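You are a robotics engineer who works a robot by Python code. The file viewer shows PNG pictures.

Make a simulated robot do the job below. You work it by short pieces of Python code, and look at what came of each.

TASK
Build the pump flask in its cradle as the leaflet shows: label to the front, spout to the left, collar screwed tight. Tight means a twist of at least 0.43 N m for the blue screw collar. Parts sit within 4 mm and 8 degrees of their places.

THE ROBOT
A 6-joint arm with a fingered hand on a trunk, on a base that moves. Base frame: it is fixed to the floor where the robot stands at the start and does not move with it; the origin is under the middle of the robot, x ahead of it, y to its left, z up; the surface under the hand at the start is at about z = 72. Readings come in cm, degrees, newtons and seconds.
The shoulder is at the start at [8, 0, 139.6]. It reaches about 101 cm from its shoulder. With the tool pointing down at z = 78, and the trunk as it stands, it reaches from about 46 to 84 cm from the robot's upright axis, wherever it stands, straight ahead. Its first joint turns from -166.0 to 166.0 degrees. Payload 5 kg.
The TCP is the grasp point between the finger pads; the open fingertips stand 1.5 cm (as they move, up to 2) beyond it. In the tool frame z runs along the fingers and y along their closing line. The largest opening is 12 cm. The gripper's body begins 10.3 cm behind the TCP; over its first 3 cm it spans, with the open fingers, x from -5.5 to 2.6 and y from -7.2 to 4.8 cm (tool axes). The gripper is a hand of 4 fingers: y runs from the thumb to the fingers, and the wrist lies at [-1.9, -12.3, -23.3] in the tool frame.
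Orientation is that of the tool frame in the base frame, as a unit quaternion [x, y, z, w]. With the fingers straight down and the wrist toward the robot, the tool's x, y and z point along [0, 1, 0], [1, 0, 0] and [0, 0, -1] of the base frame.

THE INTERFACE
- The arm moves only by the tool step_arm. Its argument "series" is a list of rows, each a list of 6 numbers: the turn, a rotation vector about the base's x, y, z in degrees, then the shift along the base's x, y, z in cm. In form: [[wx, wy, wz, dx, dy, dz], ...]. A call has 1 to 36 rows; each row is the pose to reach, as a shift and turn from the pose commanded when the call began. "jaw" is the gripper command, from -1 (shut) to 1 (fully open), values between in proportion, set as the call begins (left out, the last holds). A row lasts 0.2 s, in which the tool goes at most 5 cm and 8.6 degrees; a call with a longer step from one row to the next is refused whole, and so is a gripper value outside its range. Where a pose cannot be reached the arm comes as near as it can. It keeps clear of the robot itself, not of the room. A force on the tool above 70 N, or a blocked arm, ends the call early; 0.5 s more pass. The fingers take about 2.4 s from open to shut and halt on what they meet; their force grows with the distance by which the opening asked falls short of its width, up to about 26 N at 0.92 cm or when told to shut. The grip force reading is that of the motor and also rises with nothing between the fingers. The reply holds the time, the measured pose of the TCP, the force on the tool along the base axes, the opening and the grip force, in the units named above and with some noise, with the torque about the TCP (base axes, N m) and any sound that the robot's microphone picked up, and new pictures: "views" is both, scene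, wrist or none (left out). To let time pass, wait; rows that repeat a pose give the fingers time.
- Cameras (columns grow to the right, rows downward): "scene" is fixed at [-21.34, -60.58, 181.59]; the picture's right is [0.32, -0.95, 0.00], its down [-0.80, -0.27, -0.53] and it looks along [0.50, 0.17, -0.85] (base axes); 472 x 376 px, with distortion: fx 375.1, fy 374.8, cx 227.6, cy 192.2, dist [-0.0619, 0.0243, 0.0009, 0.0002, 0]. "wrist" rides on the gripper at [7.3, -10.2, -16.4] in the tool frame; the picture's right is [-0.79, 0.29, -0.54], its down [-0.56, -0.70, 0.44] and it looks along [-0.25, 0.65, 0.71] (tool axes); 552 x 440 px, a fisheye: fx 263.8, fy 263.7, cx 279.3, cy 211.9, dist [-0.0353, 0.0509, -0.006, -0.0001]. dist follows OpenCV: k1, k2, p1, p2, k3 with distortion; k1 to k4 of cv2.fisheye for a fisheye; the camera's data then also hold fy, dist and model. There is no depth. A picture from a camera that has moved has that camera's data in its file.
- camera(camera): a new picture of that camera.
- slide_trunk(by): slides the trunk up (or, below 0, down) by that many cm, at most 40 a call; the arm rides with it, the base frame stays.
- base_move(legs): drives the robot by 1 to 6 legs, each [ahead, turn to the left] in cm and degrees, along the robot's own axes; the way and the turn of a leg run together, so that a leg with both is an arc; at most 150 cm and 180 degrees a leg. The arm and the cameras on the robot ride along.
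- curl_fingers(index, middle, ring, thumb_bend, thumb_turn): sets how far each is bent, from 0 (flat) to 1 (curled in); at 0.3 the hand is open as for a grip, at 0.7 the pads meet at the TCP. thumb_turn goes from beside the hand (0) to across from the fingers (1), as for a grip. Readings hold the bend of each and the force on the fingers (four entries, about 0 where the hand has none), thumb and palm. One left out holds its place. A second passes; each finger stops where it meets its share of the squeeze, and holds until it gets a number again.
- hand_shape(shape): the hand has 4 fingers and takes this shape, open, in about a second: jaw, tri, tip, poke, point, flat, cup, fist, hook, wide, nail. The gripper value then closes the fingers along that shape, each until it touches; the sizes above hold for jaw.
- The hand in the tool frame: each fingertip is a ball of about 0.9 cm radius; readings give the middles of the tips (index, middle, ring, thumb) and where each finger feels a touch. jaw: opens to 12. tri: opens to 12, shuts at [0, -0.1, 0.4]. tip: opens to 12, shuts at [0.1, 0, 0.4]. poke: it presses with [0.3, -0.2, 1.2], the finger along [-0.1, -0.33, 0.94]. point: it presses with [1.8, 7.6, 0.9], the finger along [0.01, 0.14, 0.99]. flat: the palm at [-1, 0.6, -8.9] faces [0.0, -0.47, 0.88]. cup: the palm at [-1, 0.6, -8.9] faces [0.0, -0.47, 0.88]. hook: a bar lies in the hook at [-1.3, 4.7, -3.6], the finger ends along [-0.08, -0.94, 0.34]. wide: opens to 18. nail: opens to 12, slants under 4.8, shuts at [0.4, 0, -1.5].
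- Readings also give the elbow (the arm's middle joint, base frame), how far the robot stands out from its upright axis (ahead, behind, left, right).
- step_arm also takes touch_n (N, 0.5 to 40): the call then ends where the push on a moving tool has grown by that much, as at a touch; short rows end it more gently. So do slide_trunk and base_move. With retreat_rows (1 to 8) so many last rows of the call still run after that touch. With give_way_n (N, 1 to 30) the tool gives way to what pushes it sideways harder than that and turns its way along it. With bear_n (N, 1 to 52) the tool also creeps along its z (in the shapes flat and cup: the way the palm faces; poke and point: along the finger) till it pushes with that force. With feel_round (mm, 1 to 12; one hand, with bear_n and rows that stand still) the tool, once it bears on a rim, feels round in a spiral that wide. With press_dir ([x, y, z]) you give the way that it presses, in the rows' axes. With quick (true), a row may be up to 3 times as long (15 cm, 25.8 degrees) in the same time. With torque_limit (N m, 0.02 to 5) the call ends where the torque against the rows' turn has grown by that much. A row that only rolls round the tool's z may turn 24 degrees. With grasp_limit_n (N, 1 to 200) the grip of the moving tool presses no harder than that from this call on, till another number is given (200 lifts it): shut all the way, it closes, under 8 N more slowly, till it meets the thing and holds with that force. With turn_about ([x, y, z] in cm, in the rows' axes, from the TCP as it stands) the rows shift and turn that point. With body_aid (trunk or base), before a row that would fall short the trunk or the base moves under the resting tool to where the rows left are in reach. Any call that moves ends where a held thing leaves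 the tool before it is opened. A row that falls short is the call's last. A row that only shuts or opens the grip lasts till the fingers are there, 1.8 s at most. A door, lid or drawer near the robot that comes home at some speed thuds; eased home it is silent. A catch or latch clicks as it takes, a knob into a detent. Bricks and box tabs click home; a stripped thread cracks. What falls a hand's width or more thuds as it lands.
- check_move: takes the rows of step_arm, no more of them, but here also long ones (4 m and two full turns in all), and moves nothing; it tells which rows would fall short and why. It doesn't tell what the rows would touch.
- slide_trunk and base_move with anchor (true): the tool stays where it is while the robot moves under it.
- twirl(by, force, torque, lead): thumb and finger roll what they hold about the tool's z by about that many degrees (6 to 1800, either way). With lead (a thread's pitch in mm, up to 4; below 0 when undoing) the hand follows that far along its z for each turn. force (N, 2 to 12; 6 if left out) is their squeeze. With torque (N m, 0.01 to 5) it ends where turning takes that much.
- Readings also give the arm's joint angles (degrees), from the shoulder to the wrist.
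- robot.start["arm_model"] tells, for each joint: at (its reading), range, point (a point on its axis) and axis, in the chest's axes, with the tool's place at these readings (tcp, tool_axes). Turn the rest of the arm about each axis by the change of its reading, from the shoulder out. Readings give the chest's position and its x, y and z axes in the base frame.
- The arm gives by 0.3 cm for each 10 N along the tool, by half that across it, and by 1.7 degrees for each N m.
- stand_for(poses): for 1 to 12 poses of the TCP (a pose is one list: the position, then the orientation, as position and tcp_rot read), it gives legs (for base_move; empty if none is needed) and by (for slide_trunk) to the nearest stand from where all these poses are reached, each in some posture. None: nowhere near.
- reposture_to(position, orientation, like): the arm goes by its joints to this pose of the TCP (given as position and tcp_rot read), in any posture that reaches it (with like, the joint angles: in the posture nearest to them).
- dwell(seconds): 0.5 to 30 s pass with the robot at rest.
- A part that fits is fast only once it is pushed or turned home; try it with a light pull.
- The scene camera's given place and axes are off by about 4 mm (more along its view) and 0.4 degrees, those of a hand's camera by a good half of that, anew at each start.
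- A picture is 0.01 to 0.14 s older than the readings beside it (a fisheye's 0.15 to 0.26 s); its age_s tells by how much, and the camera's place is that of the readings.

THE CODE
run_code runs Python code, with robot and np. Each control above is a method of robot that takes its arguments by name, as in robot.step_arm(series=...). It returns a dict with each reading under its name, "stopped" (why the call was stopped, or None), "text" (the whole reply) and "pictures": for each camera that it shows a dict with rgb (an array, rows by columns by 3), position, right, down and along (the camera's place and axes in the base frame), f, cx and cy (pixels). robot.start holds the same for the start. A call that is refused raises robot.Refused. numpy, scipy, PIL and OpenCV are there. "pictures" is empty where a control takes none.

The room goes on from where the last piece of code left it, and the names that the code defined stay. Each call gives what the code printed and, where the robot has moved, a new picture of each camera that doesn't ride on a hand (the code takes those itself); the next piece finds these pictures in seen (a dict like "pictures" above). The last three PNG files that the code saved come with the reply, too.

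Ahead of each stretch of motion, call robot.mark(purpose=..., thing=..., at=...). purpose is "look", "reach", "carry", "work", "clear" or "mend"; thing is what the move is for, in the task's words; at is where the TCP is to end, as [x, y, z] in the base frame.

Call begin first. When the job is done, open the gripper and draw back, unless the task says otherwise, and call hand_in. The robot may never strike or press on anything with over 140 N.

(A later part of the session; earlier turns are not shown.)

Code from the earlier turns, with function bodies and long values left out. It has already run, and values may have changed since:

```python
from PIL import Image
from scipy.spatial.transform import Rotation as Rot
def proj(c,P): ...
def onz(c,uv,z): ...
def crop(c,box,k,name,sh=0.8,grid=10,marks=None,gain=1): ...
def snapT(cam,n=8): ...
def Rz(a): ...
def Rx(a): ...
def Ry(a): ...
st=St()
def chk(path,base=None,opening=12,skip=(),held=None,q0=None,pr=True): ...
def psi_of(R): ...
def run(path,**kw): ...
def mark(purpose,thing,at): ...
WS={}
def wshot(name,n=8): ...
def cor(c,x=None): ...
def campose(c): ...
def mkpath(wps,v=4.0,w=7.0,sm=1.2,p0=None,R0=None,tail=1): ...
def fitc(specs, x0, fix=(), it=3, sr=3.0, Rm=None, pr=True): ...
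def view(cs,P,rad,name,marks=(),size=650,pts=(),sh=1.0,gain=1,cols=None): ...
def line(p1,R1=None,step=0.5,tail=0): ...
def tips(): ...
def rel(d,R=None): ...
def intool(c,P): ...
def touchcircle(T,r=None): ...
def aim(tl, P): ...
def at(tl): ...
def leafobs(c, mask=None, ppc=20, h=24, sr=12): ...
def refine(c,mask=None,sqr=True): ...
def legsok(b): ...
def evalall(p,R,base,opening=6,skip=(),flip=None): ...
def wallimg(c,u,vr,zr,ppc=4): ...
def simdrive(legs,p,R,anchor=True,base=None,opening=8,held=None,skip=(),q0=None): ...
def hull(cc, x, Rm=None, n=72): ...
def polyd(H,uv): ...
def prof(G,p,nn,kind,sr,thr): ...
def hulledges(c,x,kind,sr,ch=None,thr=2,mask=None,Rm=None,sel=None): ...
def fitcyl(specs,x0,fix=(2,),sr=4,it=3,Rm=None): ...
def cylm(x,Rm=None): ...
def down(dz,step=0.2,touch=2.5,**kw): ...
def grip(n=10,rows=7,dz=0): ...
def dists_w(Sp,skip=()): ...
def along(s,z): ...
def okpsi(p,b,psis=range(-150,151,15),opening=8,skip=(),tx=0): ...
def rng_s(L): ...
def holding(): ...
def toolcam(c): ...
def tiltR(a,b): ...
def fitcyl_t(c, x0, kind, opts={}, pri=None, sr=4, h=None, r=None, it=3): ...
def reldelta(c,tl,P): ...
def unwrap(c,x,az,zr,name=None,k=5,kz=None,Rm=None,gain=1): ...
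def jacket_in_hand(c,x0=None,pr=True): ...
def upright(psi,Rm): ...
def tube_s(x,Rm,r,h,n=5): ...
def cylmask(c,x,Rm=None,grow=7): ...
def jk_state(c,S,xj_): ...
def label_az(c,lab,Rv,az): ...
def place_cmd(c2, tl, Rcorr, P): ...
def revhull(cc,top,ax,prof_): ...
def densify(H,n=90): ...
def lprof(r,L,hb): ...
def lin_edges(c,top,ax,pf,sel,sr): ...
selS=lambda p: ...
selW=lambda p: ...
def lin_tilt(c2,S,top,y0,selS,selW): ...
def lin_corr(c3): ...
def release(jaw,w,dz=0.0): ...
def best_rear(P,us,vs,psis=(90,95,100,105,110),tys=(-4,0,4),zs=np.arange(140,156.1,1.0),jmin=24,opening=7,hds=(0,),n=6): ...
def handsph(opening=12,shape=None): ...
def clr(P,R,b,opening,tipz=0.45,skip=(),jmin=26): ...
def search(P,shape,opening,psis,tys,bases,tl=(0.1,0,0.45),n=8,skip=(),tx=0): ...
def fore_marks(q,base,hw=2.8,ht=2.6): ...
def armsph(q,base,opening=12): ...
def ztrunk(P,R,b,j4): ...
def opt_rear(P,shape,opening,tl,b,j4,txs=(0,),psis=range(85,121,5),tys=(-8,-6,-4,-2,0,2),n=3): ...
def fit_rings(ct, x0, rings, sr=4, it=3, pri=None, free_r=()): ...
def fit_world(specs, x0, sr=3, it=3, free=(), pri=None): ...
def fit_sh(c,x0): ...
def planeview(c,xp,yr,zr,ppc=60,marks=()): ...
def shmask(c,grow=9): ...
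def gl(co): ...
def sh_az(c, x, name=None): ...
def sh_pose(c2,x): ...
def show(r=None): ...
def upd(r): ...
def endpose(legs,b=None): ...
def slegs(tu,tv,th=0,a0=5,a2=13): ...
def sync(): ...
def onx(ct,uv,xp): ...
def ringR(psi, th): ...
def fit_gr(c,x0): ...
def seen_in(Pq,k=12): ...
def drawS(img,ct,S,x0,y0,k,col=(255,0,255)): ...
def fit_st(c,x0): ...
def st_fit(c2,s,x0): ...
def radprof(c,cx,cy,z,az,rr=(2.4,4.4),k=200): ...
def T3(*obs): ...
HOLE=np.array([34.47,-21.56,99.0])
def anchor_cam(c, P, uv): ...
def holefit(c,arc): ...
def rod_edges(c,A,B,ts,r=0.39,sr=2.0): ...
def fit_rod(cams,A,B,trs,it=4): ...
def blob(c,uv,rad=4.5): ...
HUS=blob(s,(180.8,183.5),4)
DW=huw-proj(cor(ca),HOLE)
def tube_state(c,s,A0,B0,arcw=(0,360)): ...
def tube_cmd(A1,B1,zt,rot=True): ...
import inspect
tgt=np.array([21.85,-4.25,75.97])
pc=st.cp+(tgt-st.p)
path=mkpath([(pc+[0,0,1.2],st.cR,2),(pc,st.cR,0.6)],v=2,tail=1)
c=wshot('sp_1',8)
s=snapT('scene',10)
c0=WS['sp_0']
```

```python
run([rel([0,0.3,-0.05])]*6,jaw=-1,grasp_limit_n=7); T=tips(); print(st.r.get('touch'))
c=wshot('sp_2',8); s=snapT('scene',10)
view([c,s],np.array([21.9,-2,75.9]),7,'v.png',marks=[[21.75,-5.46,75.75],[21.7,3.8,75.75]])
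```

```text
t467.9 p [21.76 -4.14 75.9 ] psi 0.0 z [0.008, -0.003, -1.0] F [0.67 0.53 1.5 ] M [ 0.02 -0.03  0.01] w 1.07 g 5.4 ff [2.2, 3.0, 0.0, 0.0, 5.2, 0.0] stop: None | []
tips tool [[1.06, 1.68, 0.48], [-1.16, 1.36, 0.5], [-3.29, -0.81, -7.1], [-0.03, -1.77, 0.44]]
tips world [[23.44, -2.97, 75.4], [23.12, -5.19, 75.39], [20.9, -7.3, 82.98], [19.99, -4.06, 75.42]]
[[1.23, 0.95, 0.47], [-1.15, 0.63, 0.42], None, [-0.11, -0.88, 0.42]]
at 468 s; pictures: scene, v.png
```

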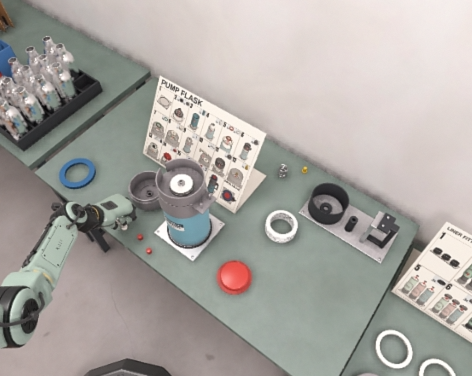

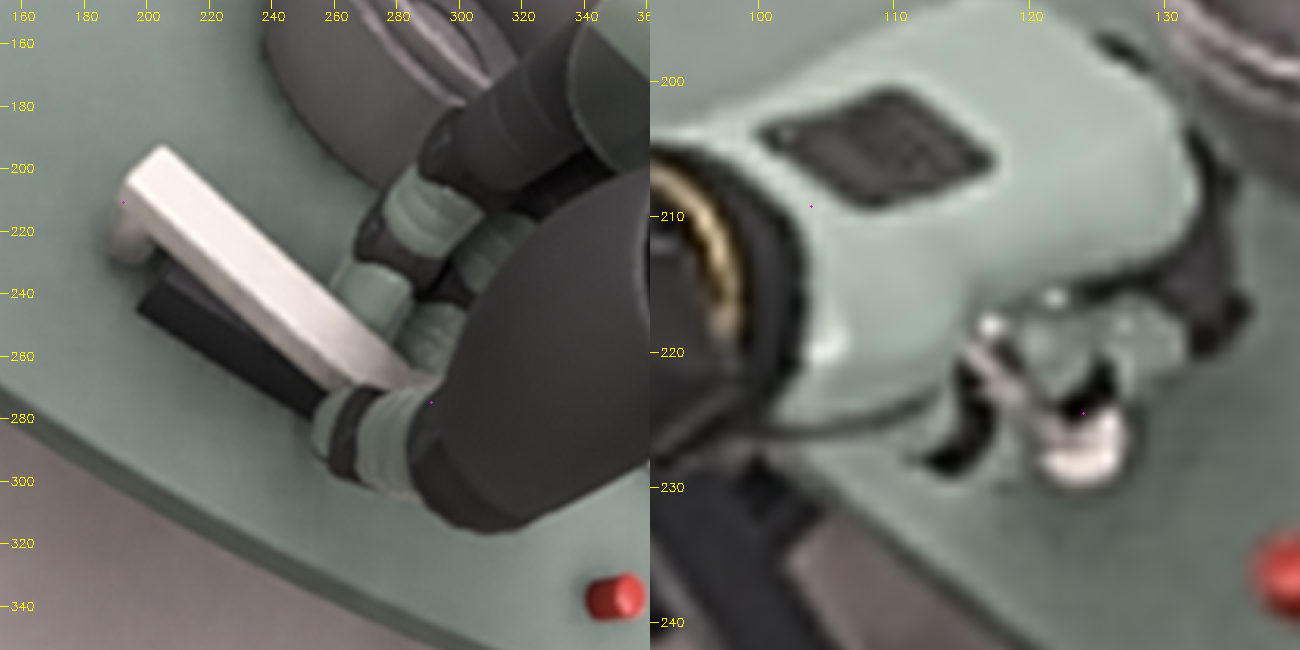

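```python
from scipy.optimize import least_squares
from scipy.ndimage import map_coordinates
def gray(c): return c['rgb'].astype(float).mean(2)
def edge_search(G,uv,nrm,pol,rng=3.0):
    t=np.arange(-rng-1,rng+1.01,0.25); out=[];ok=[]
    for p,n in zip(uv,nrm):
        q=p[None]+t[:,None]*n[None]; g=map_coordinates(G,[q[:,1],q[:,0]],order=3,mode='nearest')
        d=(g[4:]-g[:-4])*pol; tt=t[2:-2]; i=np.argmax(d)
        if 0<i<len(d)-1 and d[i]>4:
            a,b,e=d[i-1:i+2]; o=0.5*(a-e)/(a-2*b+e); out.append(p+n*(tt[i]+o*0.25)); ok.append(True)
        else: out.append(p); ok.append(False)
    return np.array(out),np.array(ok)
def projN(cc,P): return np.array([proj(cc,p) for p in P])
def fit_edges(cams,model,x0,free,prior=None,rngs=(4,2,1.5),pr=True):
    """model(x)-> list per cam of list of (pts Nx3, outward 3D Nx3 or 3, polarity); polarity +1: brighter outward"""
    x=np.array(x0,float); Gs=[gray(c) for c in cams]
    for rng in rngs:
        obs=[]
        for ci,(cc,E) in enumerate(zip(cams,model(x))):
            for ei,(P,out,pol) in enumerate(E):
                uv=projN(cc,P); tg=np.gradient(uv,axis=0); n=np.c_[tg[:,1],-tg[:,0]]; n/=np.linalg.norm(n,axis=1)[:,None]
                o=projN(cc,P+0.05*np.asarray(out))-uv; n*=np.sign((n*o).sum(1))[:,None]
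                q,ok=edge_search(Gs[ci],uv,n,pol,rng); obs.append((ci,ei,q,n,ok))
        def res(y,split=False):
            xx=x.copy(); xx[free]=y; M=model(xx); R=[((projN(cams[ci],M[ci][ei][0])-q)*n).sum(1)[ok] for ci,ei,q,n,ok in obs]
            if split: return R
            if prior is not None: R.append(prior(xx))
            return np.concatenate(R)
        sol=least_squares(res,x[free],loss='soft_l1',f_scale=0.3); x[free]=sol.x
    R=res(sol.x,True)
    if pr: print(x.round(3).tolist(),[(len(r),round(float(r.mean()),2),round(float(r.std()),2)) if len(r) else 0 for r in R])
    return x,[np.vstack([q[ok] for ci,ei,q,n,ok in obs if ci==k]) for k in range(len(cams))]
def spR(x): return Rz(x[3])@Rx(x[4])@Ry(x[5])   # local: +y along arm, +x far side (away from the camera), z up; origin hub top centre
def sp_model(s0=2.2,hubarc=None,scene_arc=None):
    def m(x):
        R=spR(x); o=x[:3]; L,w,t,rh=x[6:10]; W=lambda P:np.asarray(P)@R.T+o; y=np.linspace(s0,L-0.4,20); y2=np.linspace(s0,L-2.2,16); e=np.ones
        E=[(W(np.c_[e(20)*w/2,y,0*y]),R[:,0],-1),(W(np.c_[-e(20)*w/2,y,0*y]),-R[:,0],-1),(W(np.c_[-e(16)*w/2,y2,-t*e(16)]),-R[:,2],-1),
           (W(np.c_[np.linspace(-0.4,0.4,7),e(7)*L,0*e(7)]),R[:,1],-1)]
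        def arc(a0,a1,z=0):
            a=np.radians(np.linspace(a0,a1,10)); d=np.c_[np.cos(a),np.sin(a),0*a]; return (W(d*rh+[0,0,z]),d@R.T,-1)
        if hubarc: E.append(arc(*hubarc))
        out=[E]
        if scene_arc: out.append([arc(*a) for a in scene_arc])
        return out
    return m
c0=cor(WS['sp_0']); c1=cor(WS['sp_1']); c2=cor(WS['sp_2'])
xa,Ea=fit_edges([c0],sp_model(1.5,(-70,35)),[21.9,-5.45,75.75,0,0,0,9.3,1.45,1.0,1.0],[0,1,3,6,7,8,9])
xb,Eb=fit_edges([c1],sp_model(1.8,(-50,35)),[21.75,-5.5,75.75,0,0,0,9.3,1.45,1.0,1.0],[0,1,3,6,7,8,9])
x2,E2=fit_edges([c2],sp_model(2.6),np.r_[21.3,-5.4,75.75,-11,0,0,xb[6:]],[0,1,3,5])
view([WS['sp_0'],WS['sp_1'],WS['sp_2']],np.array([21.9,-1,75.9]),6,'v.png',pts=[(WS['sp_0'],Ea[0]),(WS['sp_1'],Eb[0]),(WS['sp_2'],E2[0])],cols=3,size=500)
```

```text
[21.935, -5.513, 75.75, 0.563, 0.0, 0.0, 9.39, 1.595, 1.07, 1.065] [(20, -0.0, 0.08), (20, 0.0, 0.09), (16, 0.0, 0.09), (7, -0.0, 0.04), (9, -0.0, 0.1)]
[21.767, -5.449, 75.75, 0.633, 0.0, 0.0, 9.271, 1.557, 1.059, 1.04] [(20, -0.0, 0.1), (20, -0.0, 0.09), (16, -0.0, 0.09), (7, -0.0, 0.03), (10, -0.04, 0.53)]
[21.496, -5.185, 75.75, -9.471, 0.0, 0.748, 9.271, 1.557, 1.059, 1.04] [(20, 0.03, 0.12), (20, 0.0, 0.19), (16, 0.04, 0.19), (7, -0.0, 0.05)]
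at 468 s; pictures: v.png
```

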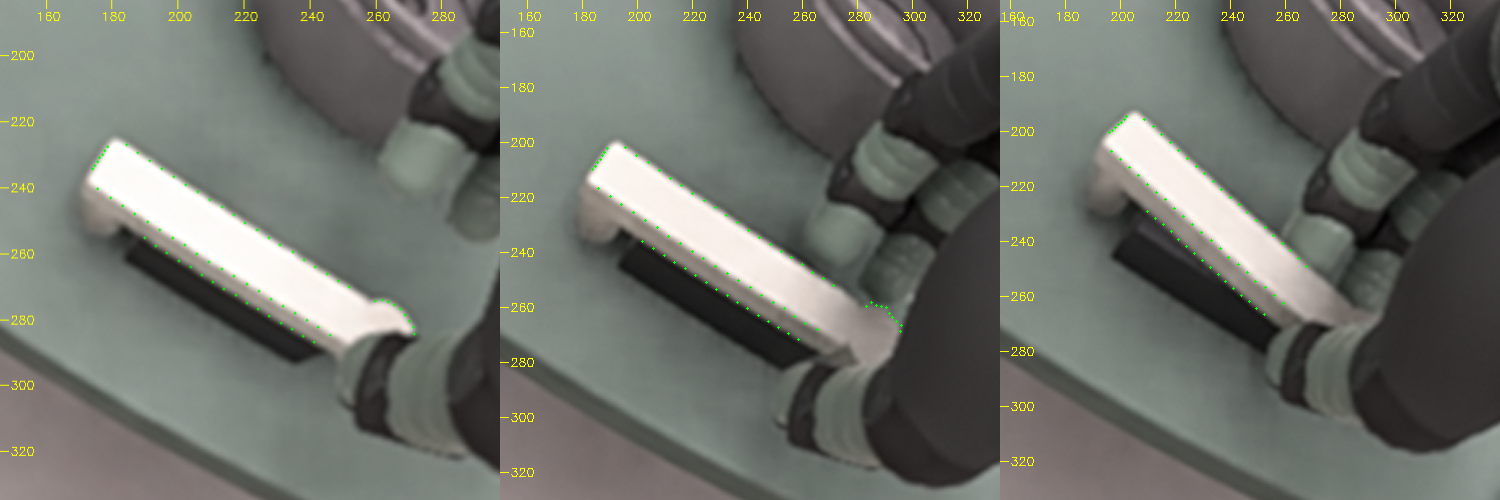

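```python
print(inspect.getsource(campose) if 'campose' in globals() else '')
SPD=xb[6:].copy(); 
pm,Rm_=st.p.copy(),st.R.copy()
sp_t=Rm_.T@(x2[:3]-pm); sp_R=Rm_.T@spR(x2); print('hub in tool',sp_t.round(2))
Rt=Rz(0.5)@sp_R.T            # tool orientation that puts the spout level, yaw 0.5
print(psi_of(Rt),Rt[:,2].round(3))
Rc=Rz(10.0)@st.cR
pt=np.r_[HOLE[:2],104.3]-(Rz(10)@Rm_)@sp_t
path=mkpath([(st.cp+[0,0,2.5],st.cR,1.0),(st.cp+[0,0,12],st.cR,3.5),(np.array([23.5,-6.5,102.]),Rz(5)@st.cR),(np.array([28,-13,108.]),Rz(9)@st.cR),(pt+[-0.5,0.5,3],Rc,2.5),(pt,Rc,1.2)],v=4,tail=3)
held=[[*(sp_t+sp_R@np.array([0,y,z])),0.9] for y,z in ((0,-0.5),(3,-0.5),(6,-0.5),(8.5,-0.5),(8.5,-2.2))]
chk(path,opening=2,held=held)
```

```text
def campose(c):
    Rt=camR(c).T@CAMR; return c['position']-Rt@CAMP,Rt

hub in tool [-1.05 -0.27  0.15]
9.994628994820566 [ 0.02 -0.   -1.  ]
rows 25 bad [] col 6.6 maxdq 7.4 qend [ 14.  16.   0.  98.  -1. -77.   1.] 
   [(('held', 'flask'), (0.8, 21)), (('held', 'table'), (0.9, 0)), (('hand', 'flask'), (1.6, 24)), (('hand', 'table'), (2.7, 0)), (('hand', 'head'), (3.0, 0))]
at 468 s; pictures: none, as the robot has not moved
```

```python
mark('carry','spout',pt-[0,0,3.8])
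run(path)
c=wshot('sp_3',10); s=snapT('scene',12); T=tips(); print(st.r.get('touch'))
def sp_now(c,x_prev=None,free=(0,1,3,4,5)):
    pc_,Rc_=campose(cor(c)); R=Rc_@sp_R; e=Rot.from_matrix(R).as_euler('ZXY',degrees=True)
    return np.r_[pc_+Rc_@sp_t,e,SPD]
x3=sp_now(c); print(x3.round(2))
x3f,E3=fit_edges([cor(c)],sp_model(2.6),x3,[0,1,3])
view([c,s],HOLE+[0,2,3],8,'v.png',pts=[(c,E3[0])],marks=[HOLE+[0,0,1.25],x3f[:3]])
```

```text
t473.0 p [ 34.58 -20.41 104.3 ] psi 9.9 z [0.004, -0.005, -1.0] F [-0.63  0.64  1.7 ] M [ 0.01  0.   -0.02] w 1.21 g 7.2 ff [2.4, 4.4, 0.0, 0.1, 6.6, 0.0] stop: None | []
tips tool [[1.05, 1.68, 0.38], [-1.09, 1.23, 0.42], [-3.25, -0.53, -7.79], [-0.03, -1.77, 0.44]]
tips world [[36.0, -19.11, 103.99], [35.93, -21.29, 103.96], [34.53, -23.68, 112.18], [32.79, -20.76, 103.93]]
[[1.24, 0.95, 0.36], [-1.34, 0.62, 0.41], None, [-0.15, -0.91, 0.37]]
[ 34.26 -21.53 104.43   0.36  -0.34   1.17   9.27   1.56   1.06   1.04]
[34.286, -21.771, 104.43, -1.785, -0.343, 1.167, 9.271, 1.557, 1.059, 1.04] [(20, -0.22, 0.24), (20, -0.63, 0.25), (11, 0.45, 0.26), (7, -0.05, 0.29)]
at 473 s; pictures: scene, v.png
```

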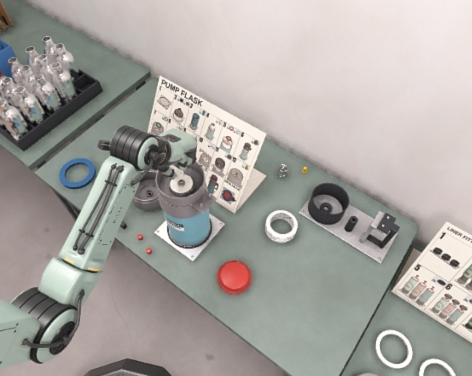

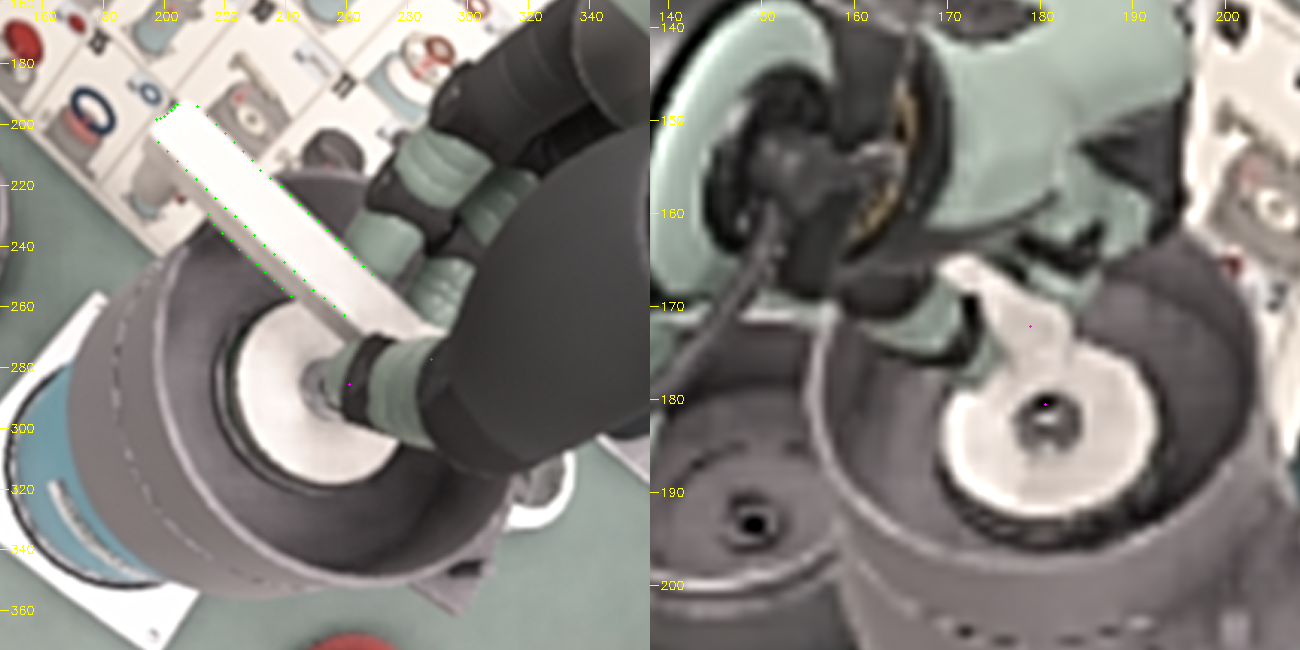

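```python
def sp_prior(x0,sz=0.03,sy=0.06):
    R0=spR(x0); g0=x0[:3]+R0@np.array([0,1.1,0])
    def pr(x):
        g=x[:3]+spR(x)@np.array([0,1.1,0]); d=R0.T@(g-g0); return np.array([d[1]/sy*0.3,d[2]/sz*0.3])
    return pr
x3f,E3=fit_edges([cor(c)],sp_model(2.6),x3f,[0,1,2,3,4,5],prior=sp_prior(x3),rngs=(2,1.5,1.2))
view([c],x3f[:3]+[0,6,-1],4,'v.png',pts=[(c,E3[0])],size=1000)
view([s],HOLE+[0,0,3],3,'v2.png',size=800,marks=[HOLE+[0,0,1.25],x3f[:3]],sh=1.2)
print(HUS,DW)
```

```text
[34.257, -21.748, 104.445, -2.302, -1.092, -3.668, 9.271, 1.557, 1.059, 1.04] [(20, 0.02, 0.24), (20, 0.02, 0.24), (11, 0.06, 0.34), (7, -0.03, 0.32)]
[180.83 183.49] [-0.1   0.28]
at 473 s; pictures: v.png, v2.png
```

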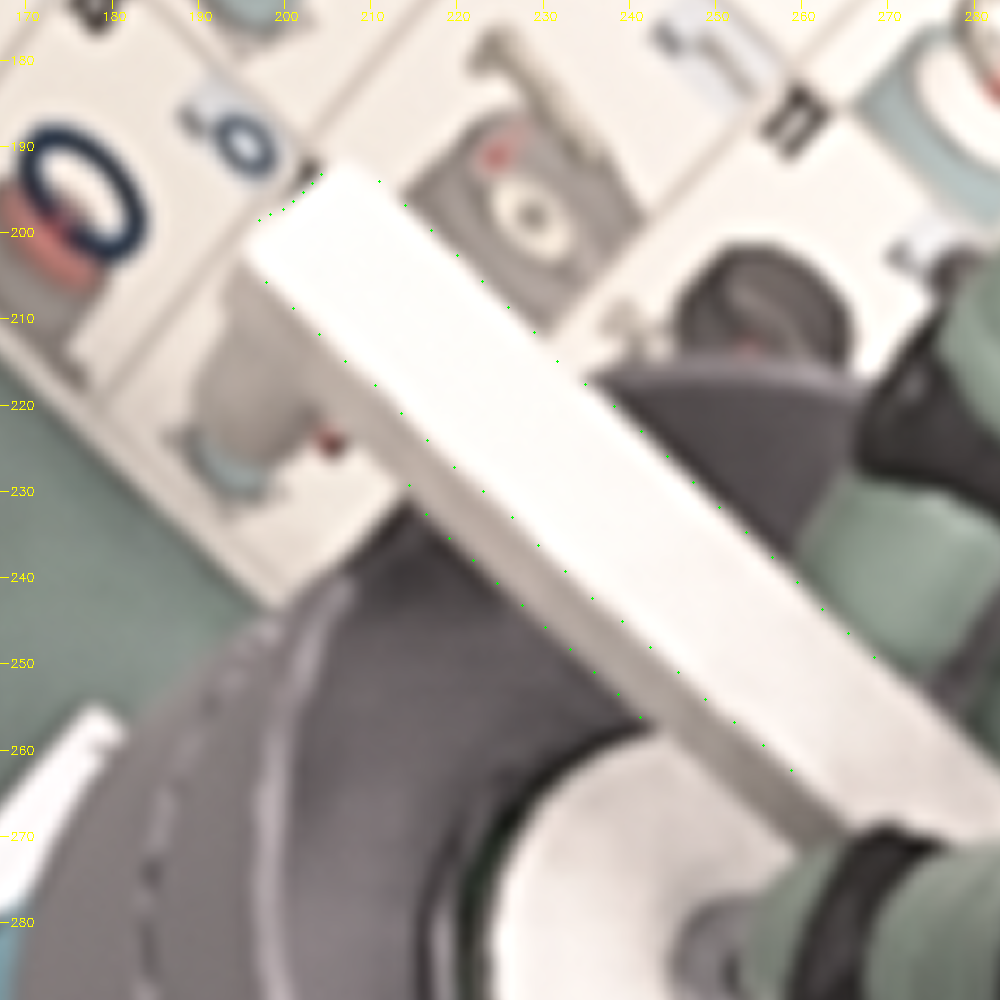

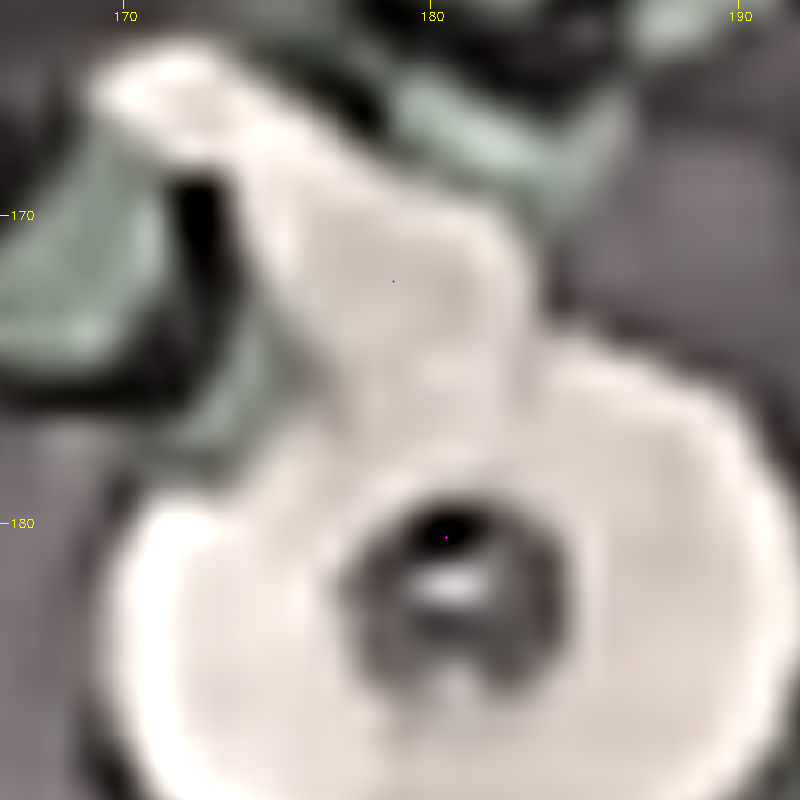

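```python
pc_,Rc_=campose(cor(c)); print('campose',pc_.round(2),'hub tool',(Rc_.T@(x3f[:3]-pc_)).round(2), 'touch-based',(pc_+Rc_@np.array([-1.3,-0.37,0.15])).round(2))
xs,Es=fitc([(c,'e-',(125,275))],[HOLE[0],HOLE[1],99.0,3.03],fix=(2,3),sr=3)
xs2,Es2=fitc([(c,'e-',(125,275))],[HOLE[0],HOLE[1],99.0,3.03],fix=(2,),sr=3)
xr,Er=fitc([(c,'r+',(105,290))],[34.55,-21.5,101.48,6.32],fix=(2,3),sr=3) if True else None
n1=onz(cor(c),(207.8,240.3),101.48); print(n1.round(2),np.degrees(np.arctan2(*(n1[:2]-xr[:2])[::-1])),np.linalg.norm(n1[:2]-xr[:2]))
for z in (104.6,104.4,104.2): print(onz(cor(s),(179.3,172.4),z).round(2))
print(onz(cor(s),(180.5,180.35),100.25).round(2))
view([c],HOLE+[0,0,1],8,'v.png',pts=[(c,Es[0][1]),(c,Er[0][1])],size=900)
```

```text
campose [ 34.35 -20.45 104.57] hub tool [-1.26 -0.31  0.14] touch-based [ 34.21 -21.79 104.43]
circle [34.469, -21.417, 99.0, 3.03] [(38, 0.12)]
circle [34.476, -21.413, 99.0, 3.036] [(38, 0.11)]
circle [34.629, -21.355, 101.48, 6.32] [(43, 0.14)]
[ 33.73 -15.18 101.48] 98.24286998390681 6.235969109610733
[ 34.2 -22.  104.6]
[ 34.3  -21.89 104.4 ]
[ 34.39 -21.78 104.2 ]
[ 34.5  -21.54 100.25]
at 473 s; pictures: v.png
```

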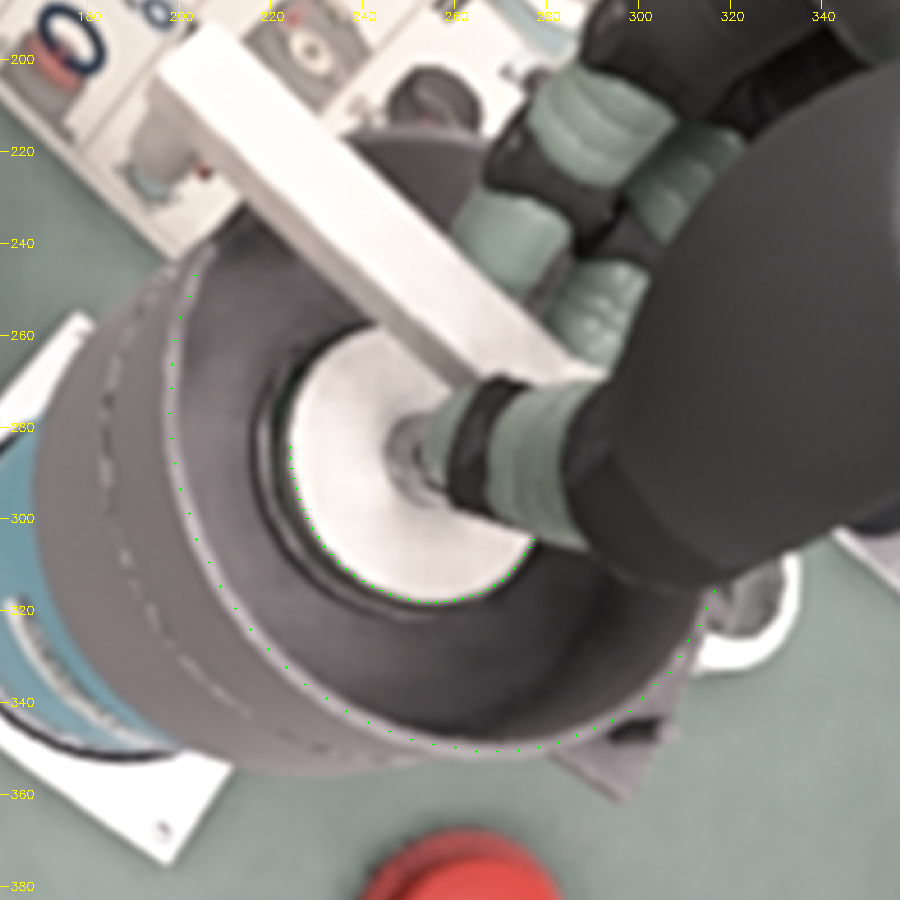

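```python
sp_t=Rc_.T@(x3f[:3]-pc_); sp_R=Rc_.T@spR(x3f)
Rn=Rz(1.0); hubw=Rc_@sp_t
d=np.array([0.21,0.34,-1.65])+(hubw-Rn@hubw)
run(line(st.cp+d,Rn@st.cR,step=0.45,tail=3))
c=wshot('sp_4',10); s=snapT('scene',12)
def sp_meas(c,arc=(125,275)):
    x=sp_now(c); xf,E=fit_edges([cor(c)],sp_model(2.6),x,[0,1,2,3,4,5],prior=sp_prior(x),rngs=(2,1.5,1.2))
    xs,Es=fitc([(c,'e-',arc)],[HOLE[0],HOLE[1],99.0,3.03],fix=(2,3),sr=3)
    print('pred',x[:6].round(2),'delta to stub (fit)',(xs[:3]-xf[:3]).round(2),'(pred)',(xs[:3]-x[:3]).round(2)); return xf,E,xs
x4,E4,xs=sp_meas(c)
view([c,s],HOLE+[0,2.5,3],6,'v.png',pts=[(c,E4[0])],marks=[HOLE+[0,0,1.25],x4[:3]],size=750)
```

```text
t474.5 p [ 34.79 -20.25 102.53] psi 10.9 z [0.0, -0.007, -1.0] F [-0.06  0.82 -0.5 ] M [-0.06 -0.02  0.01] w 1.21 g 6.7 ff [2.0, 5.0, 0.1, 0.0, 7.1, 0.0] stop: None | []
[34.582, -21.455, 102.788, 0.691, -3.19, -2.128, 9.271, 1.557, 1.059, 1.04] [(20, 0.04, 0.22), (20, 0.01, 0.18), (12, 0.08, 0.26), (7, 0.02, 0.19)]
circle [34.4, -21.461, 99.0, 3.03] [(38, 0.09)]
pred [ 34.52 -21.42 102.76  -1.4   -1.19  -3.67] delta to stub (fit) [-0.18 -0.01 -3.79] (pred) [-0.12 -0.04 -3.76]
at 475 s; pictures: scene, v.png
```

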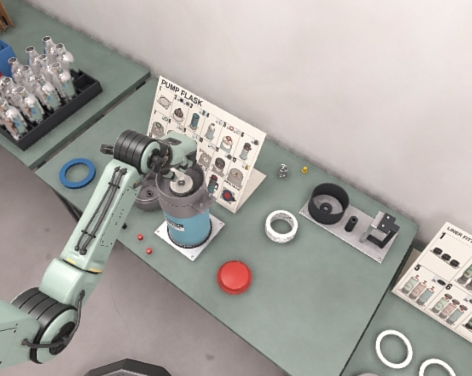

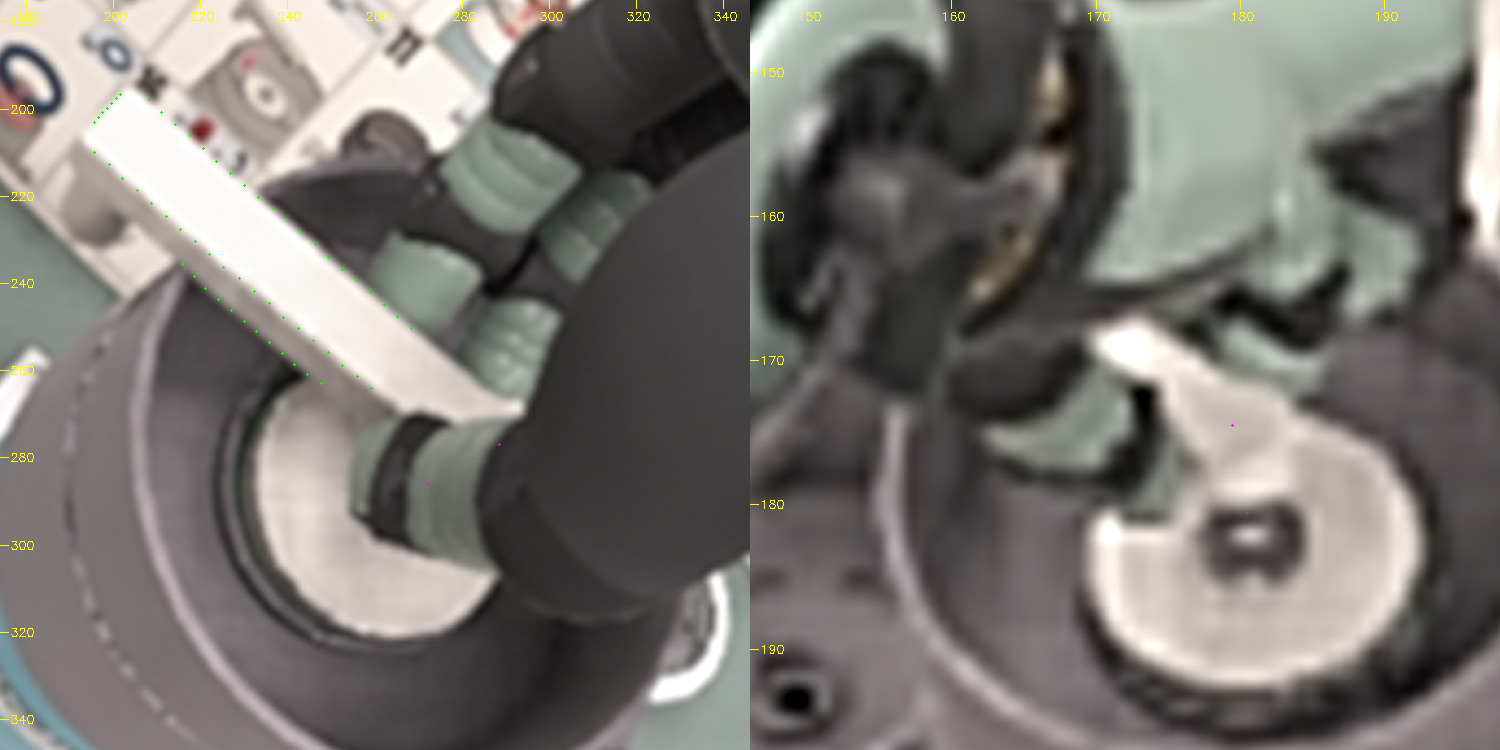

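```python
T=tips(); print(st.r.get('touch'))
cb=wshot('sp_4b',10)
ims=[crop(cor(WS[n]),(180,185,300,285),5.0,None,sh=1.0,grid=10) for n in ('sp_2','sp_3','sp_4','sp_4b')]
Image.fromarray(np.vstack([np.hstack(ims[:2]),np.hstack(ims[2:])])).save('v.png')
x4b,E4b,xs=sp_meas(cb)
```

```text
tips tool [[1.14, 1.56, 0.49], [-1.09, 1.23, 0.42], [-3.25, -0.53, -7.79], [-0.03, -1.77, 0.44]]
tips world [[36.07, -18.77, 102.14], [36.16, -21.02, 102.23], [34.83, -23.42, 110.45], [33.02, -20.55, 102.2]]
[[1.2, 0.91, 0.48], [-1.06, 0.62, 0.21], None, [-0.17, -1.01, 0.42]]
[34.585, -21.458, 102.78, 0.908, -2.829, -2.254, 9.271, 1.557, 1.059, 1.04] [(20, 0.05, 0.2), (20, 0.0, 0.2), (13, 0.08, 0.25), (7, 0.02, 0.19)]
circle [34.399, -21.461, 99.0, 3.03] [(38, 0.1)]
pred [ 34.52 -21.42 102.76  -1.4   -1.19  -3.67] delta to stub (fit) [-0.19 -0.   -3.78] (pred) [-0.12 -0.04 -3.76]
at 475 s; pictures: v.png
```

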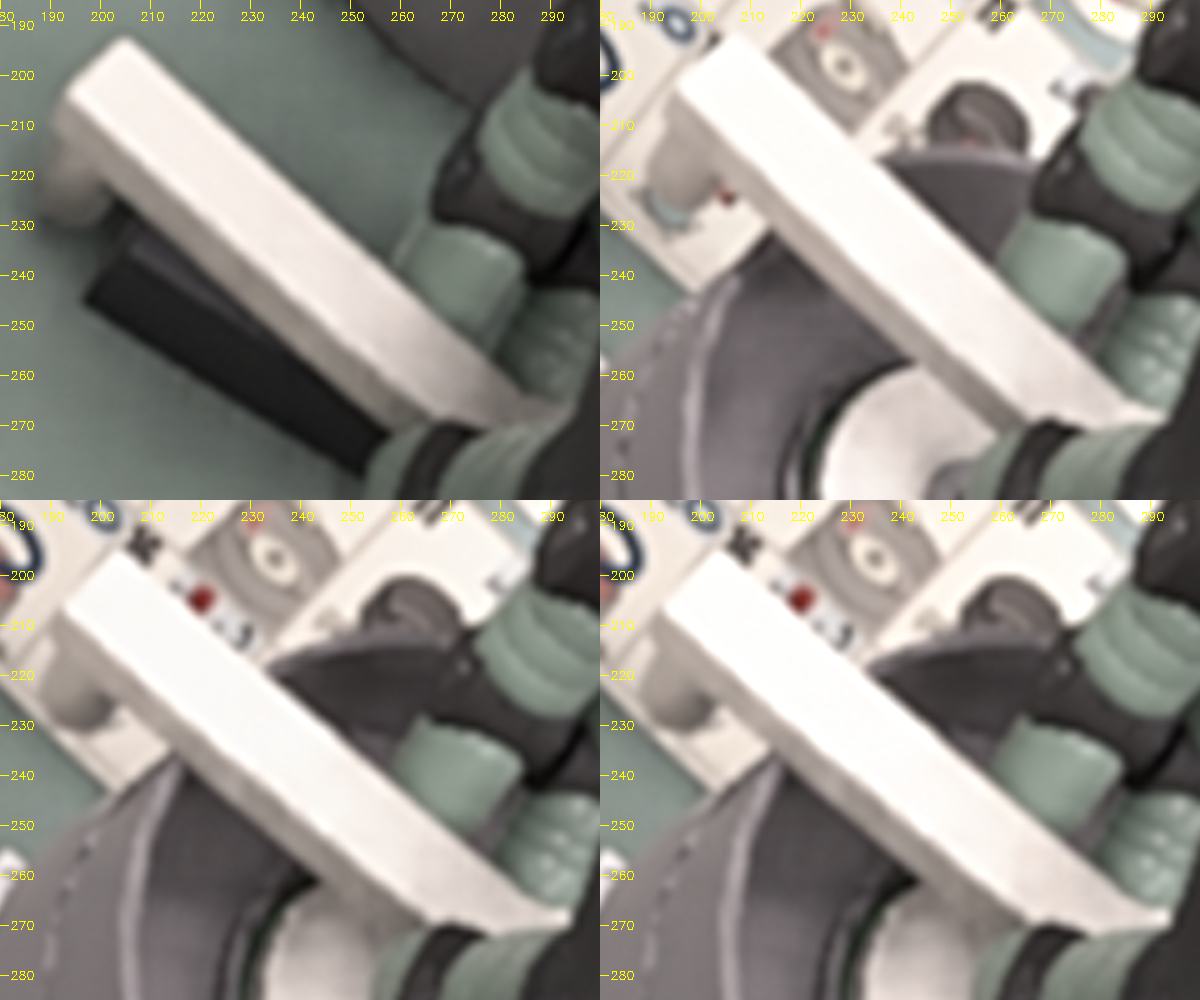

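```python
pc_,Rc_=campose(cor(cb)); xm=(x4+x4b)/2
sp_t=Rc_.T@(xm[:3]-pc_); sp_R=Rc_.T@spR(xm)
Rn=Rz(-2.0)@Rx(2.5); hubw=Rc_@sp_t
d=np.array([-0.16,-0.01,-1.0])+(hubw-Rn@hubw)
r=run(line(st.cp+d,Rn@st.cR,step=0.3,tail=3),touch_n=2.5)
c=wshot('sp_5',10); s=snapT('scene',12)
x5,E5,xs=sp_meas(c,(140,275)); T=tips()
view([c,s],HOLE+[0,2.5,2],6,'v.png',pts=[(c,E5[0])],marks=[HOLE+[0,0,1.25],x5[:3]],size=750)
```

```text
t476.1 p [ 34.51 -20.27 101.73] psi 8.9 z [0.011, 0.04, -0.999] F [-0.19 -0.06 -0.6 ] M [-0.01  0.01  0.  ] w 1.21 g 6.9 ff [2.1, 4.9, 0.1, 0.1, 7.0, 0.1] stop: None | []
[34.422, -21.434, 101.611, 0.428, 1.791, -2.069, 9.271, 1.557, 1.059, 1.04] [(20, 0.05, 0.22), (20, 0.0, 0.15), (12, 0.06, 0.16), (7, 0.04, 0.23)]
circle [34.42, -21.33, 99.0, 3.03] [(30, 0.12)]
pred [ 34.39 -21.4  101.66  -0.97  -0.37  -2.64] delta to stub (fit) [-0.    0.1  -2.61] (pred) [ 0.03  0.07 -2.66]
tips tool [[1.14, 1.56, 0.49], [-1.09, 1.23, 0.42], [-3.25, -0.53, -7.79], [-0.03, -1.77, 0.44]]
tips world [[35.9, -18.78, 101.29], [35.92, -21.03, 101.27], [34.43, -23.77, 109.36], [32.79, -20.45, 101.24]]
at 476 s; pictures: scene, v.png
```

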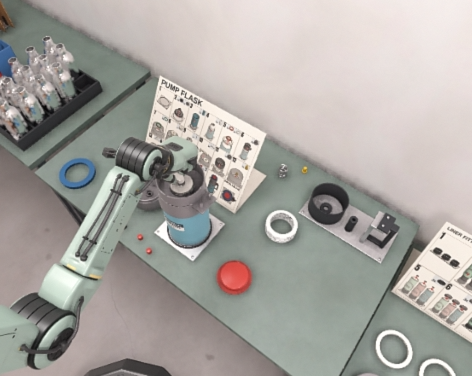

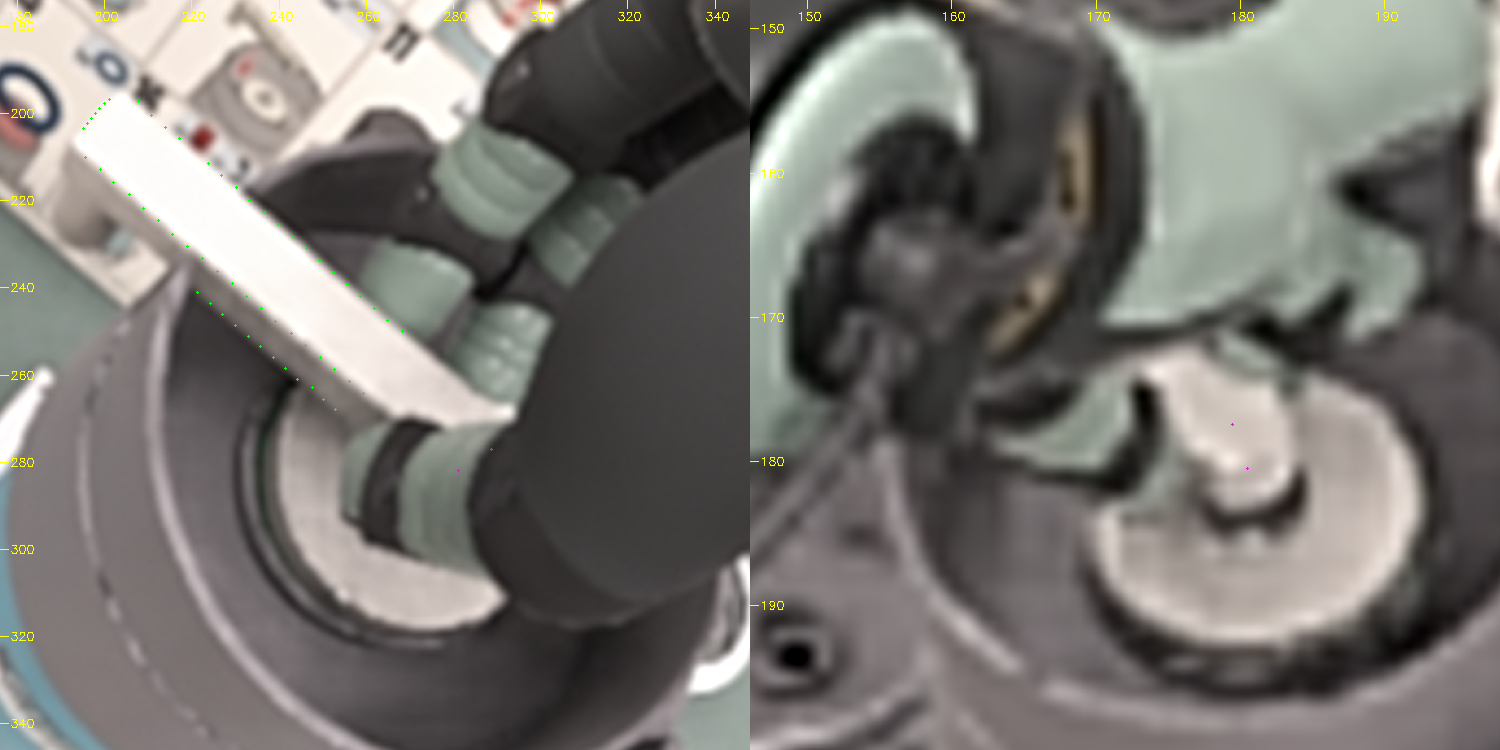

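```python
s=snapT('scene',30); sc=cor(s)
def ringpts(cc,cen,r,a0=0,a1=360,n=60):
    a=np.radians(np.linspace(a0,a1,n)); return projN(cc,np.asarray(cen)+np.c_[r*np.cos(a),r*np.sin(a),0*a])
ST=np.array([34.49,-21.55])
P=np.vstack([ringpts(sc,[*ST,100.45],1.0),ringpts(sc,[*ST,99.25],0.92,130,330,30)])
view([s],HOLE+[0,0,1.5],2.2,'v.png',size=900,pts=[(s,P)],sh=1.3)
G=gray(s)
print(np.arange(174,188)); 
for y in range(175,188): print(y,G[y,174:188].round().astype(int))
```

```text
[174 175 176 177 178 179 180 181 182 183 184 185 186 187]
175 [111 180 194 192 196 193 189 189 176 117 117 152 152 140]
176 [ 80 164 195 193 196 198 200 202 197 155 144 160 165 168]
177 [ 70 144 193 197 198 199 198 199 198 181 152 153 161 164]
178 [ 73 129 178 200 203 201 198 197 198 188 155 154 159 162]
179 [ 78 125 154 195 205 207 202 196 197 190 162 156 162 165]
180 [ 93 127 128 140 171 210 203 187 184 190 152 155 161 167]
181 [123 133 126 114 138 172 177 178 184 184 107 153 163 168]
182 [133 125 109 101 130 163 171 176 173 124  79 149 170 176]
183 [128 123 107  93  90 130 138 127 101  73  83 154 173 179]
184 [120 121 113 108  79  77  82  82  75  85 115 166 178 184]
185 [147 134 126 128 114  96 118 138 108 119 153 173 180 187]
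186 [155 145 140 148 155 141 148 162 150 156 173 177 182 187]
187 [163 156 153 154 156 151 156 159 162 167 175 179 182 185]
at 476 s; pictures: v.png
```

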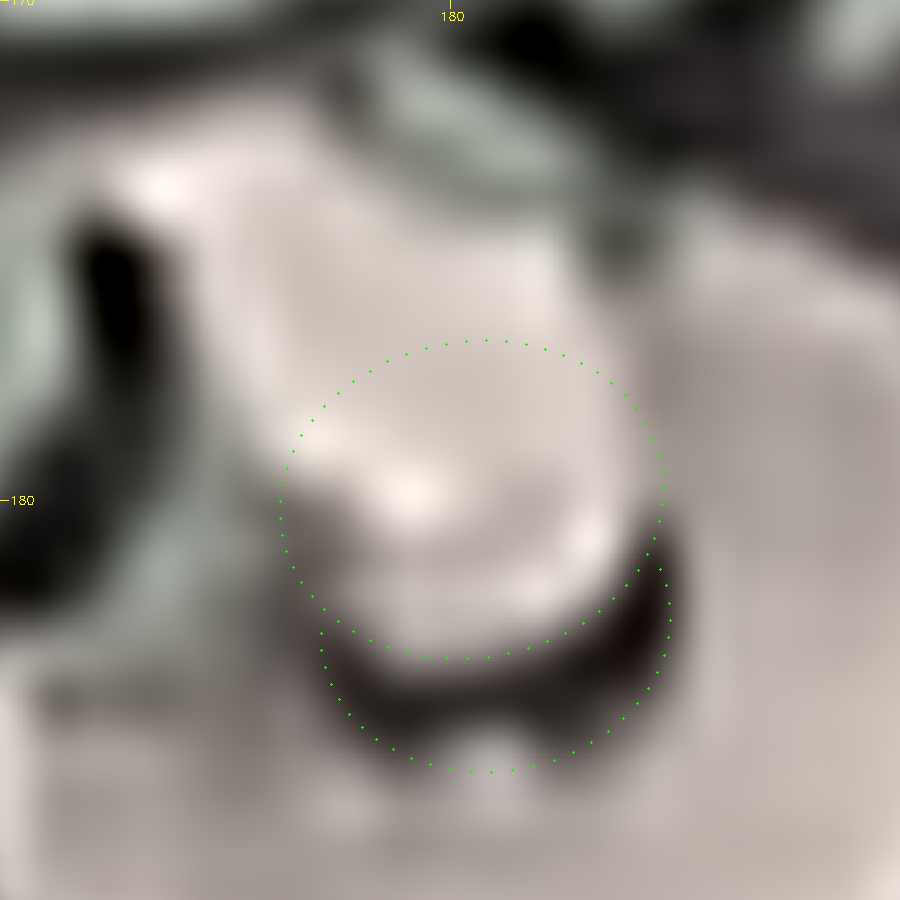

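```python
z0=st.p[2]
r=down(1.4,step=0.12,touch=2.2)
print('sank',z0-st.p[2]); T=tips(); print(st.r.get('touch'))
c=wshot('sp_6',10); s=snapT('scene',20)
x6,E6,xs=sp_meas(c,(150,275))
view([c,s],HOLE+[0,2.5,2],6,'v.png',pts=[(c,E6[0]),(s,ringpts(cor(s),[*ST,99.25],1.0))],marks=[x6[:3]],size=750)
```

```text
>>> 479.4 ['heard: snap']
t479.4 p [ 34.69 -20.09 100.64] psi 8.9 z [0.011, 0.04, -0.999] F [0.23 0.92 1.6 ] M [0.   0.   0.01] w 1.14 g 7.0 ff [2.5, 4.7, 0.0, 0.0, 6.9, 0.0] stop: stopped in row 12: the force on the tool changed by as much as was asked; the commanded pose now lies on the row's line, as far along as the tool got | ['heard: snap']
sank 1.0900000000000034
tips tool [[1.08, 1.71, 0.46], [-1.09, 1.23, 0.42], [-3.25, -0.53, -7.79], [-0.03, -1.77, 0.44]]
tips world [[36.2, -18.79, 100.25], [36.06, -21.01, 100.19], [34.57, -23.75, 108.29], [32.93, -20.43, 100.16]]
[[1.25, 1.07, 0.48], [-1.08, 0.55, 0.24], None, [-0.12, -0.93, 0.35]]
[34.512, -21.571, 100.543, -0.3, 2.282, -1.256, 9.271, 1.557, 1.059, 1.04] [(15, 0.04, 0.4), (20, 0.02, 0.24), (10, 0.03, 0.2), (7, 0.01, 0.12)]
circle [34.493, -21.463, 99.0, 3.03] [(24, 0.17)]
pred [ 34.49 -21.53 100.6   -0.98  -0.32  -2.55] delta to stub (fit) [-0.02  0.11 -1.54] (pred) [ 0.01  0.07 -1.6 ]
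at 479 s; pictures: scene, v.png
```

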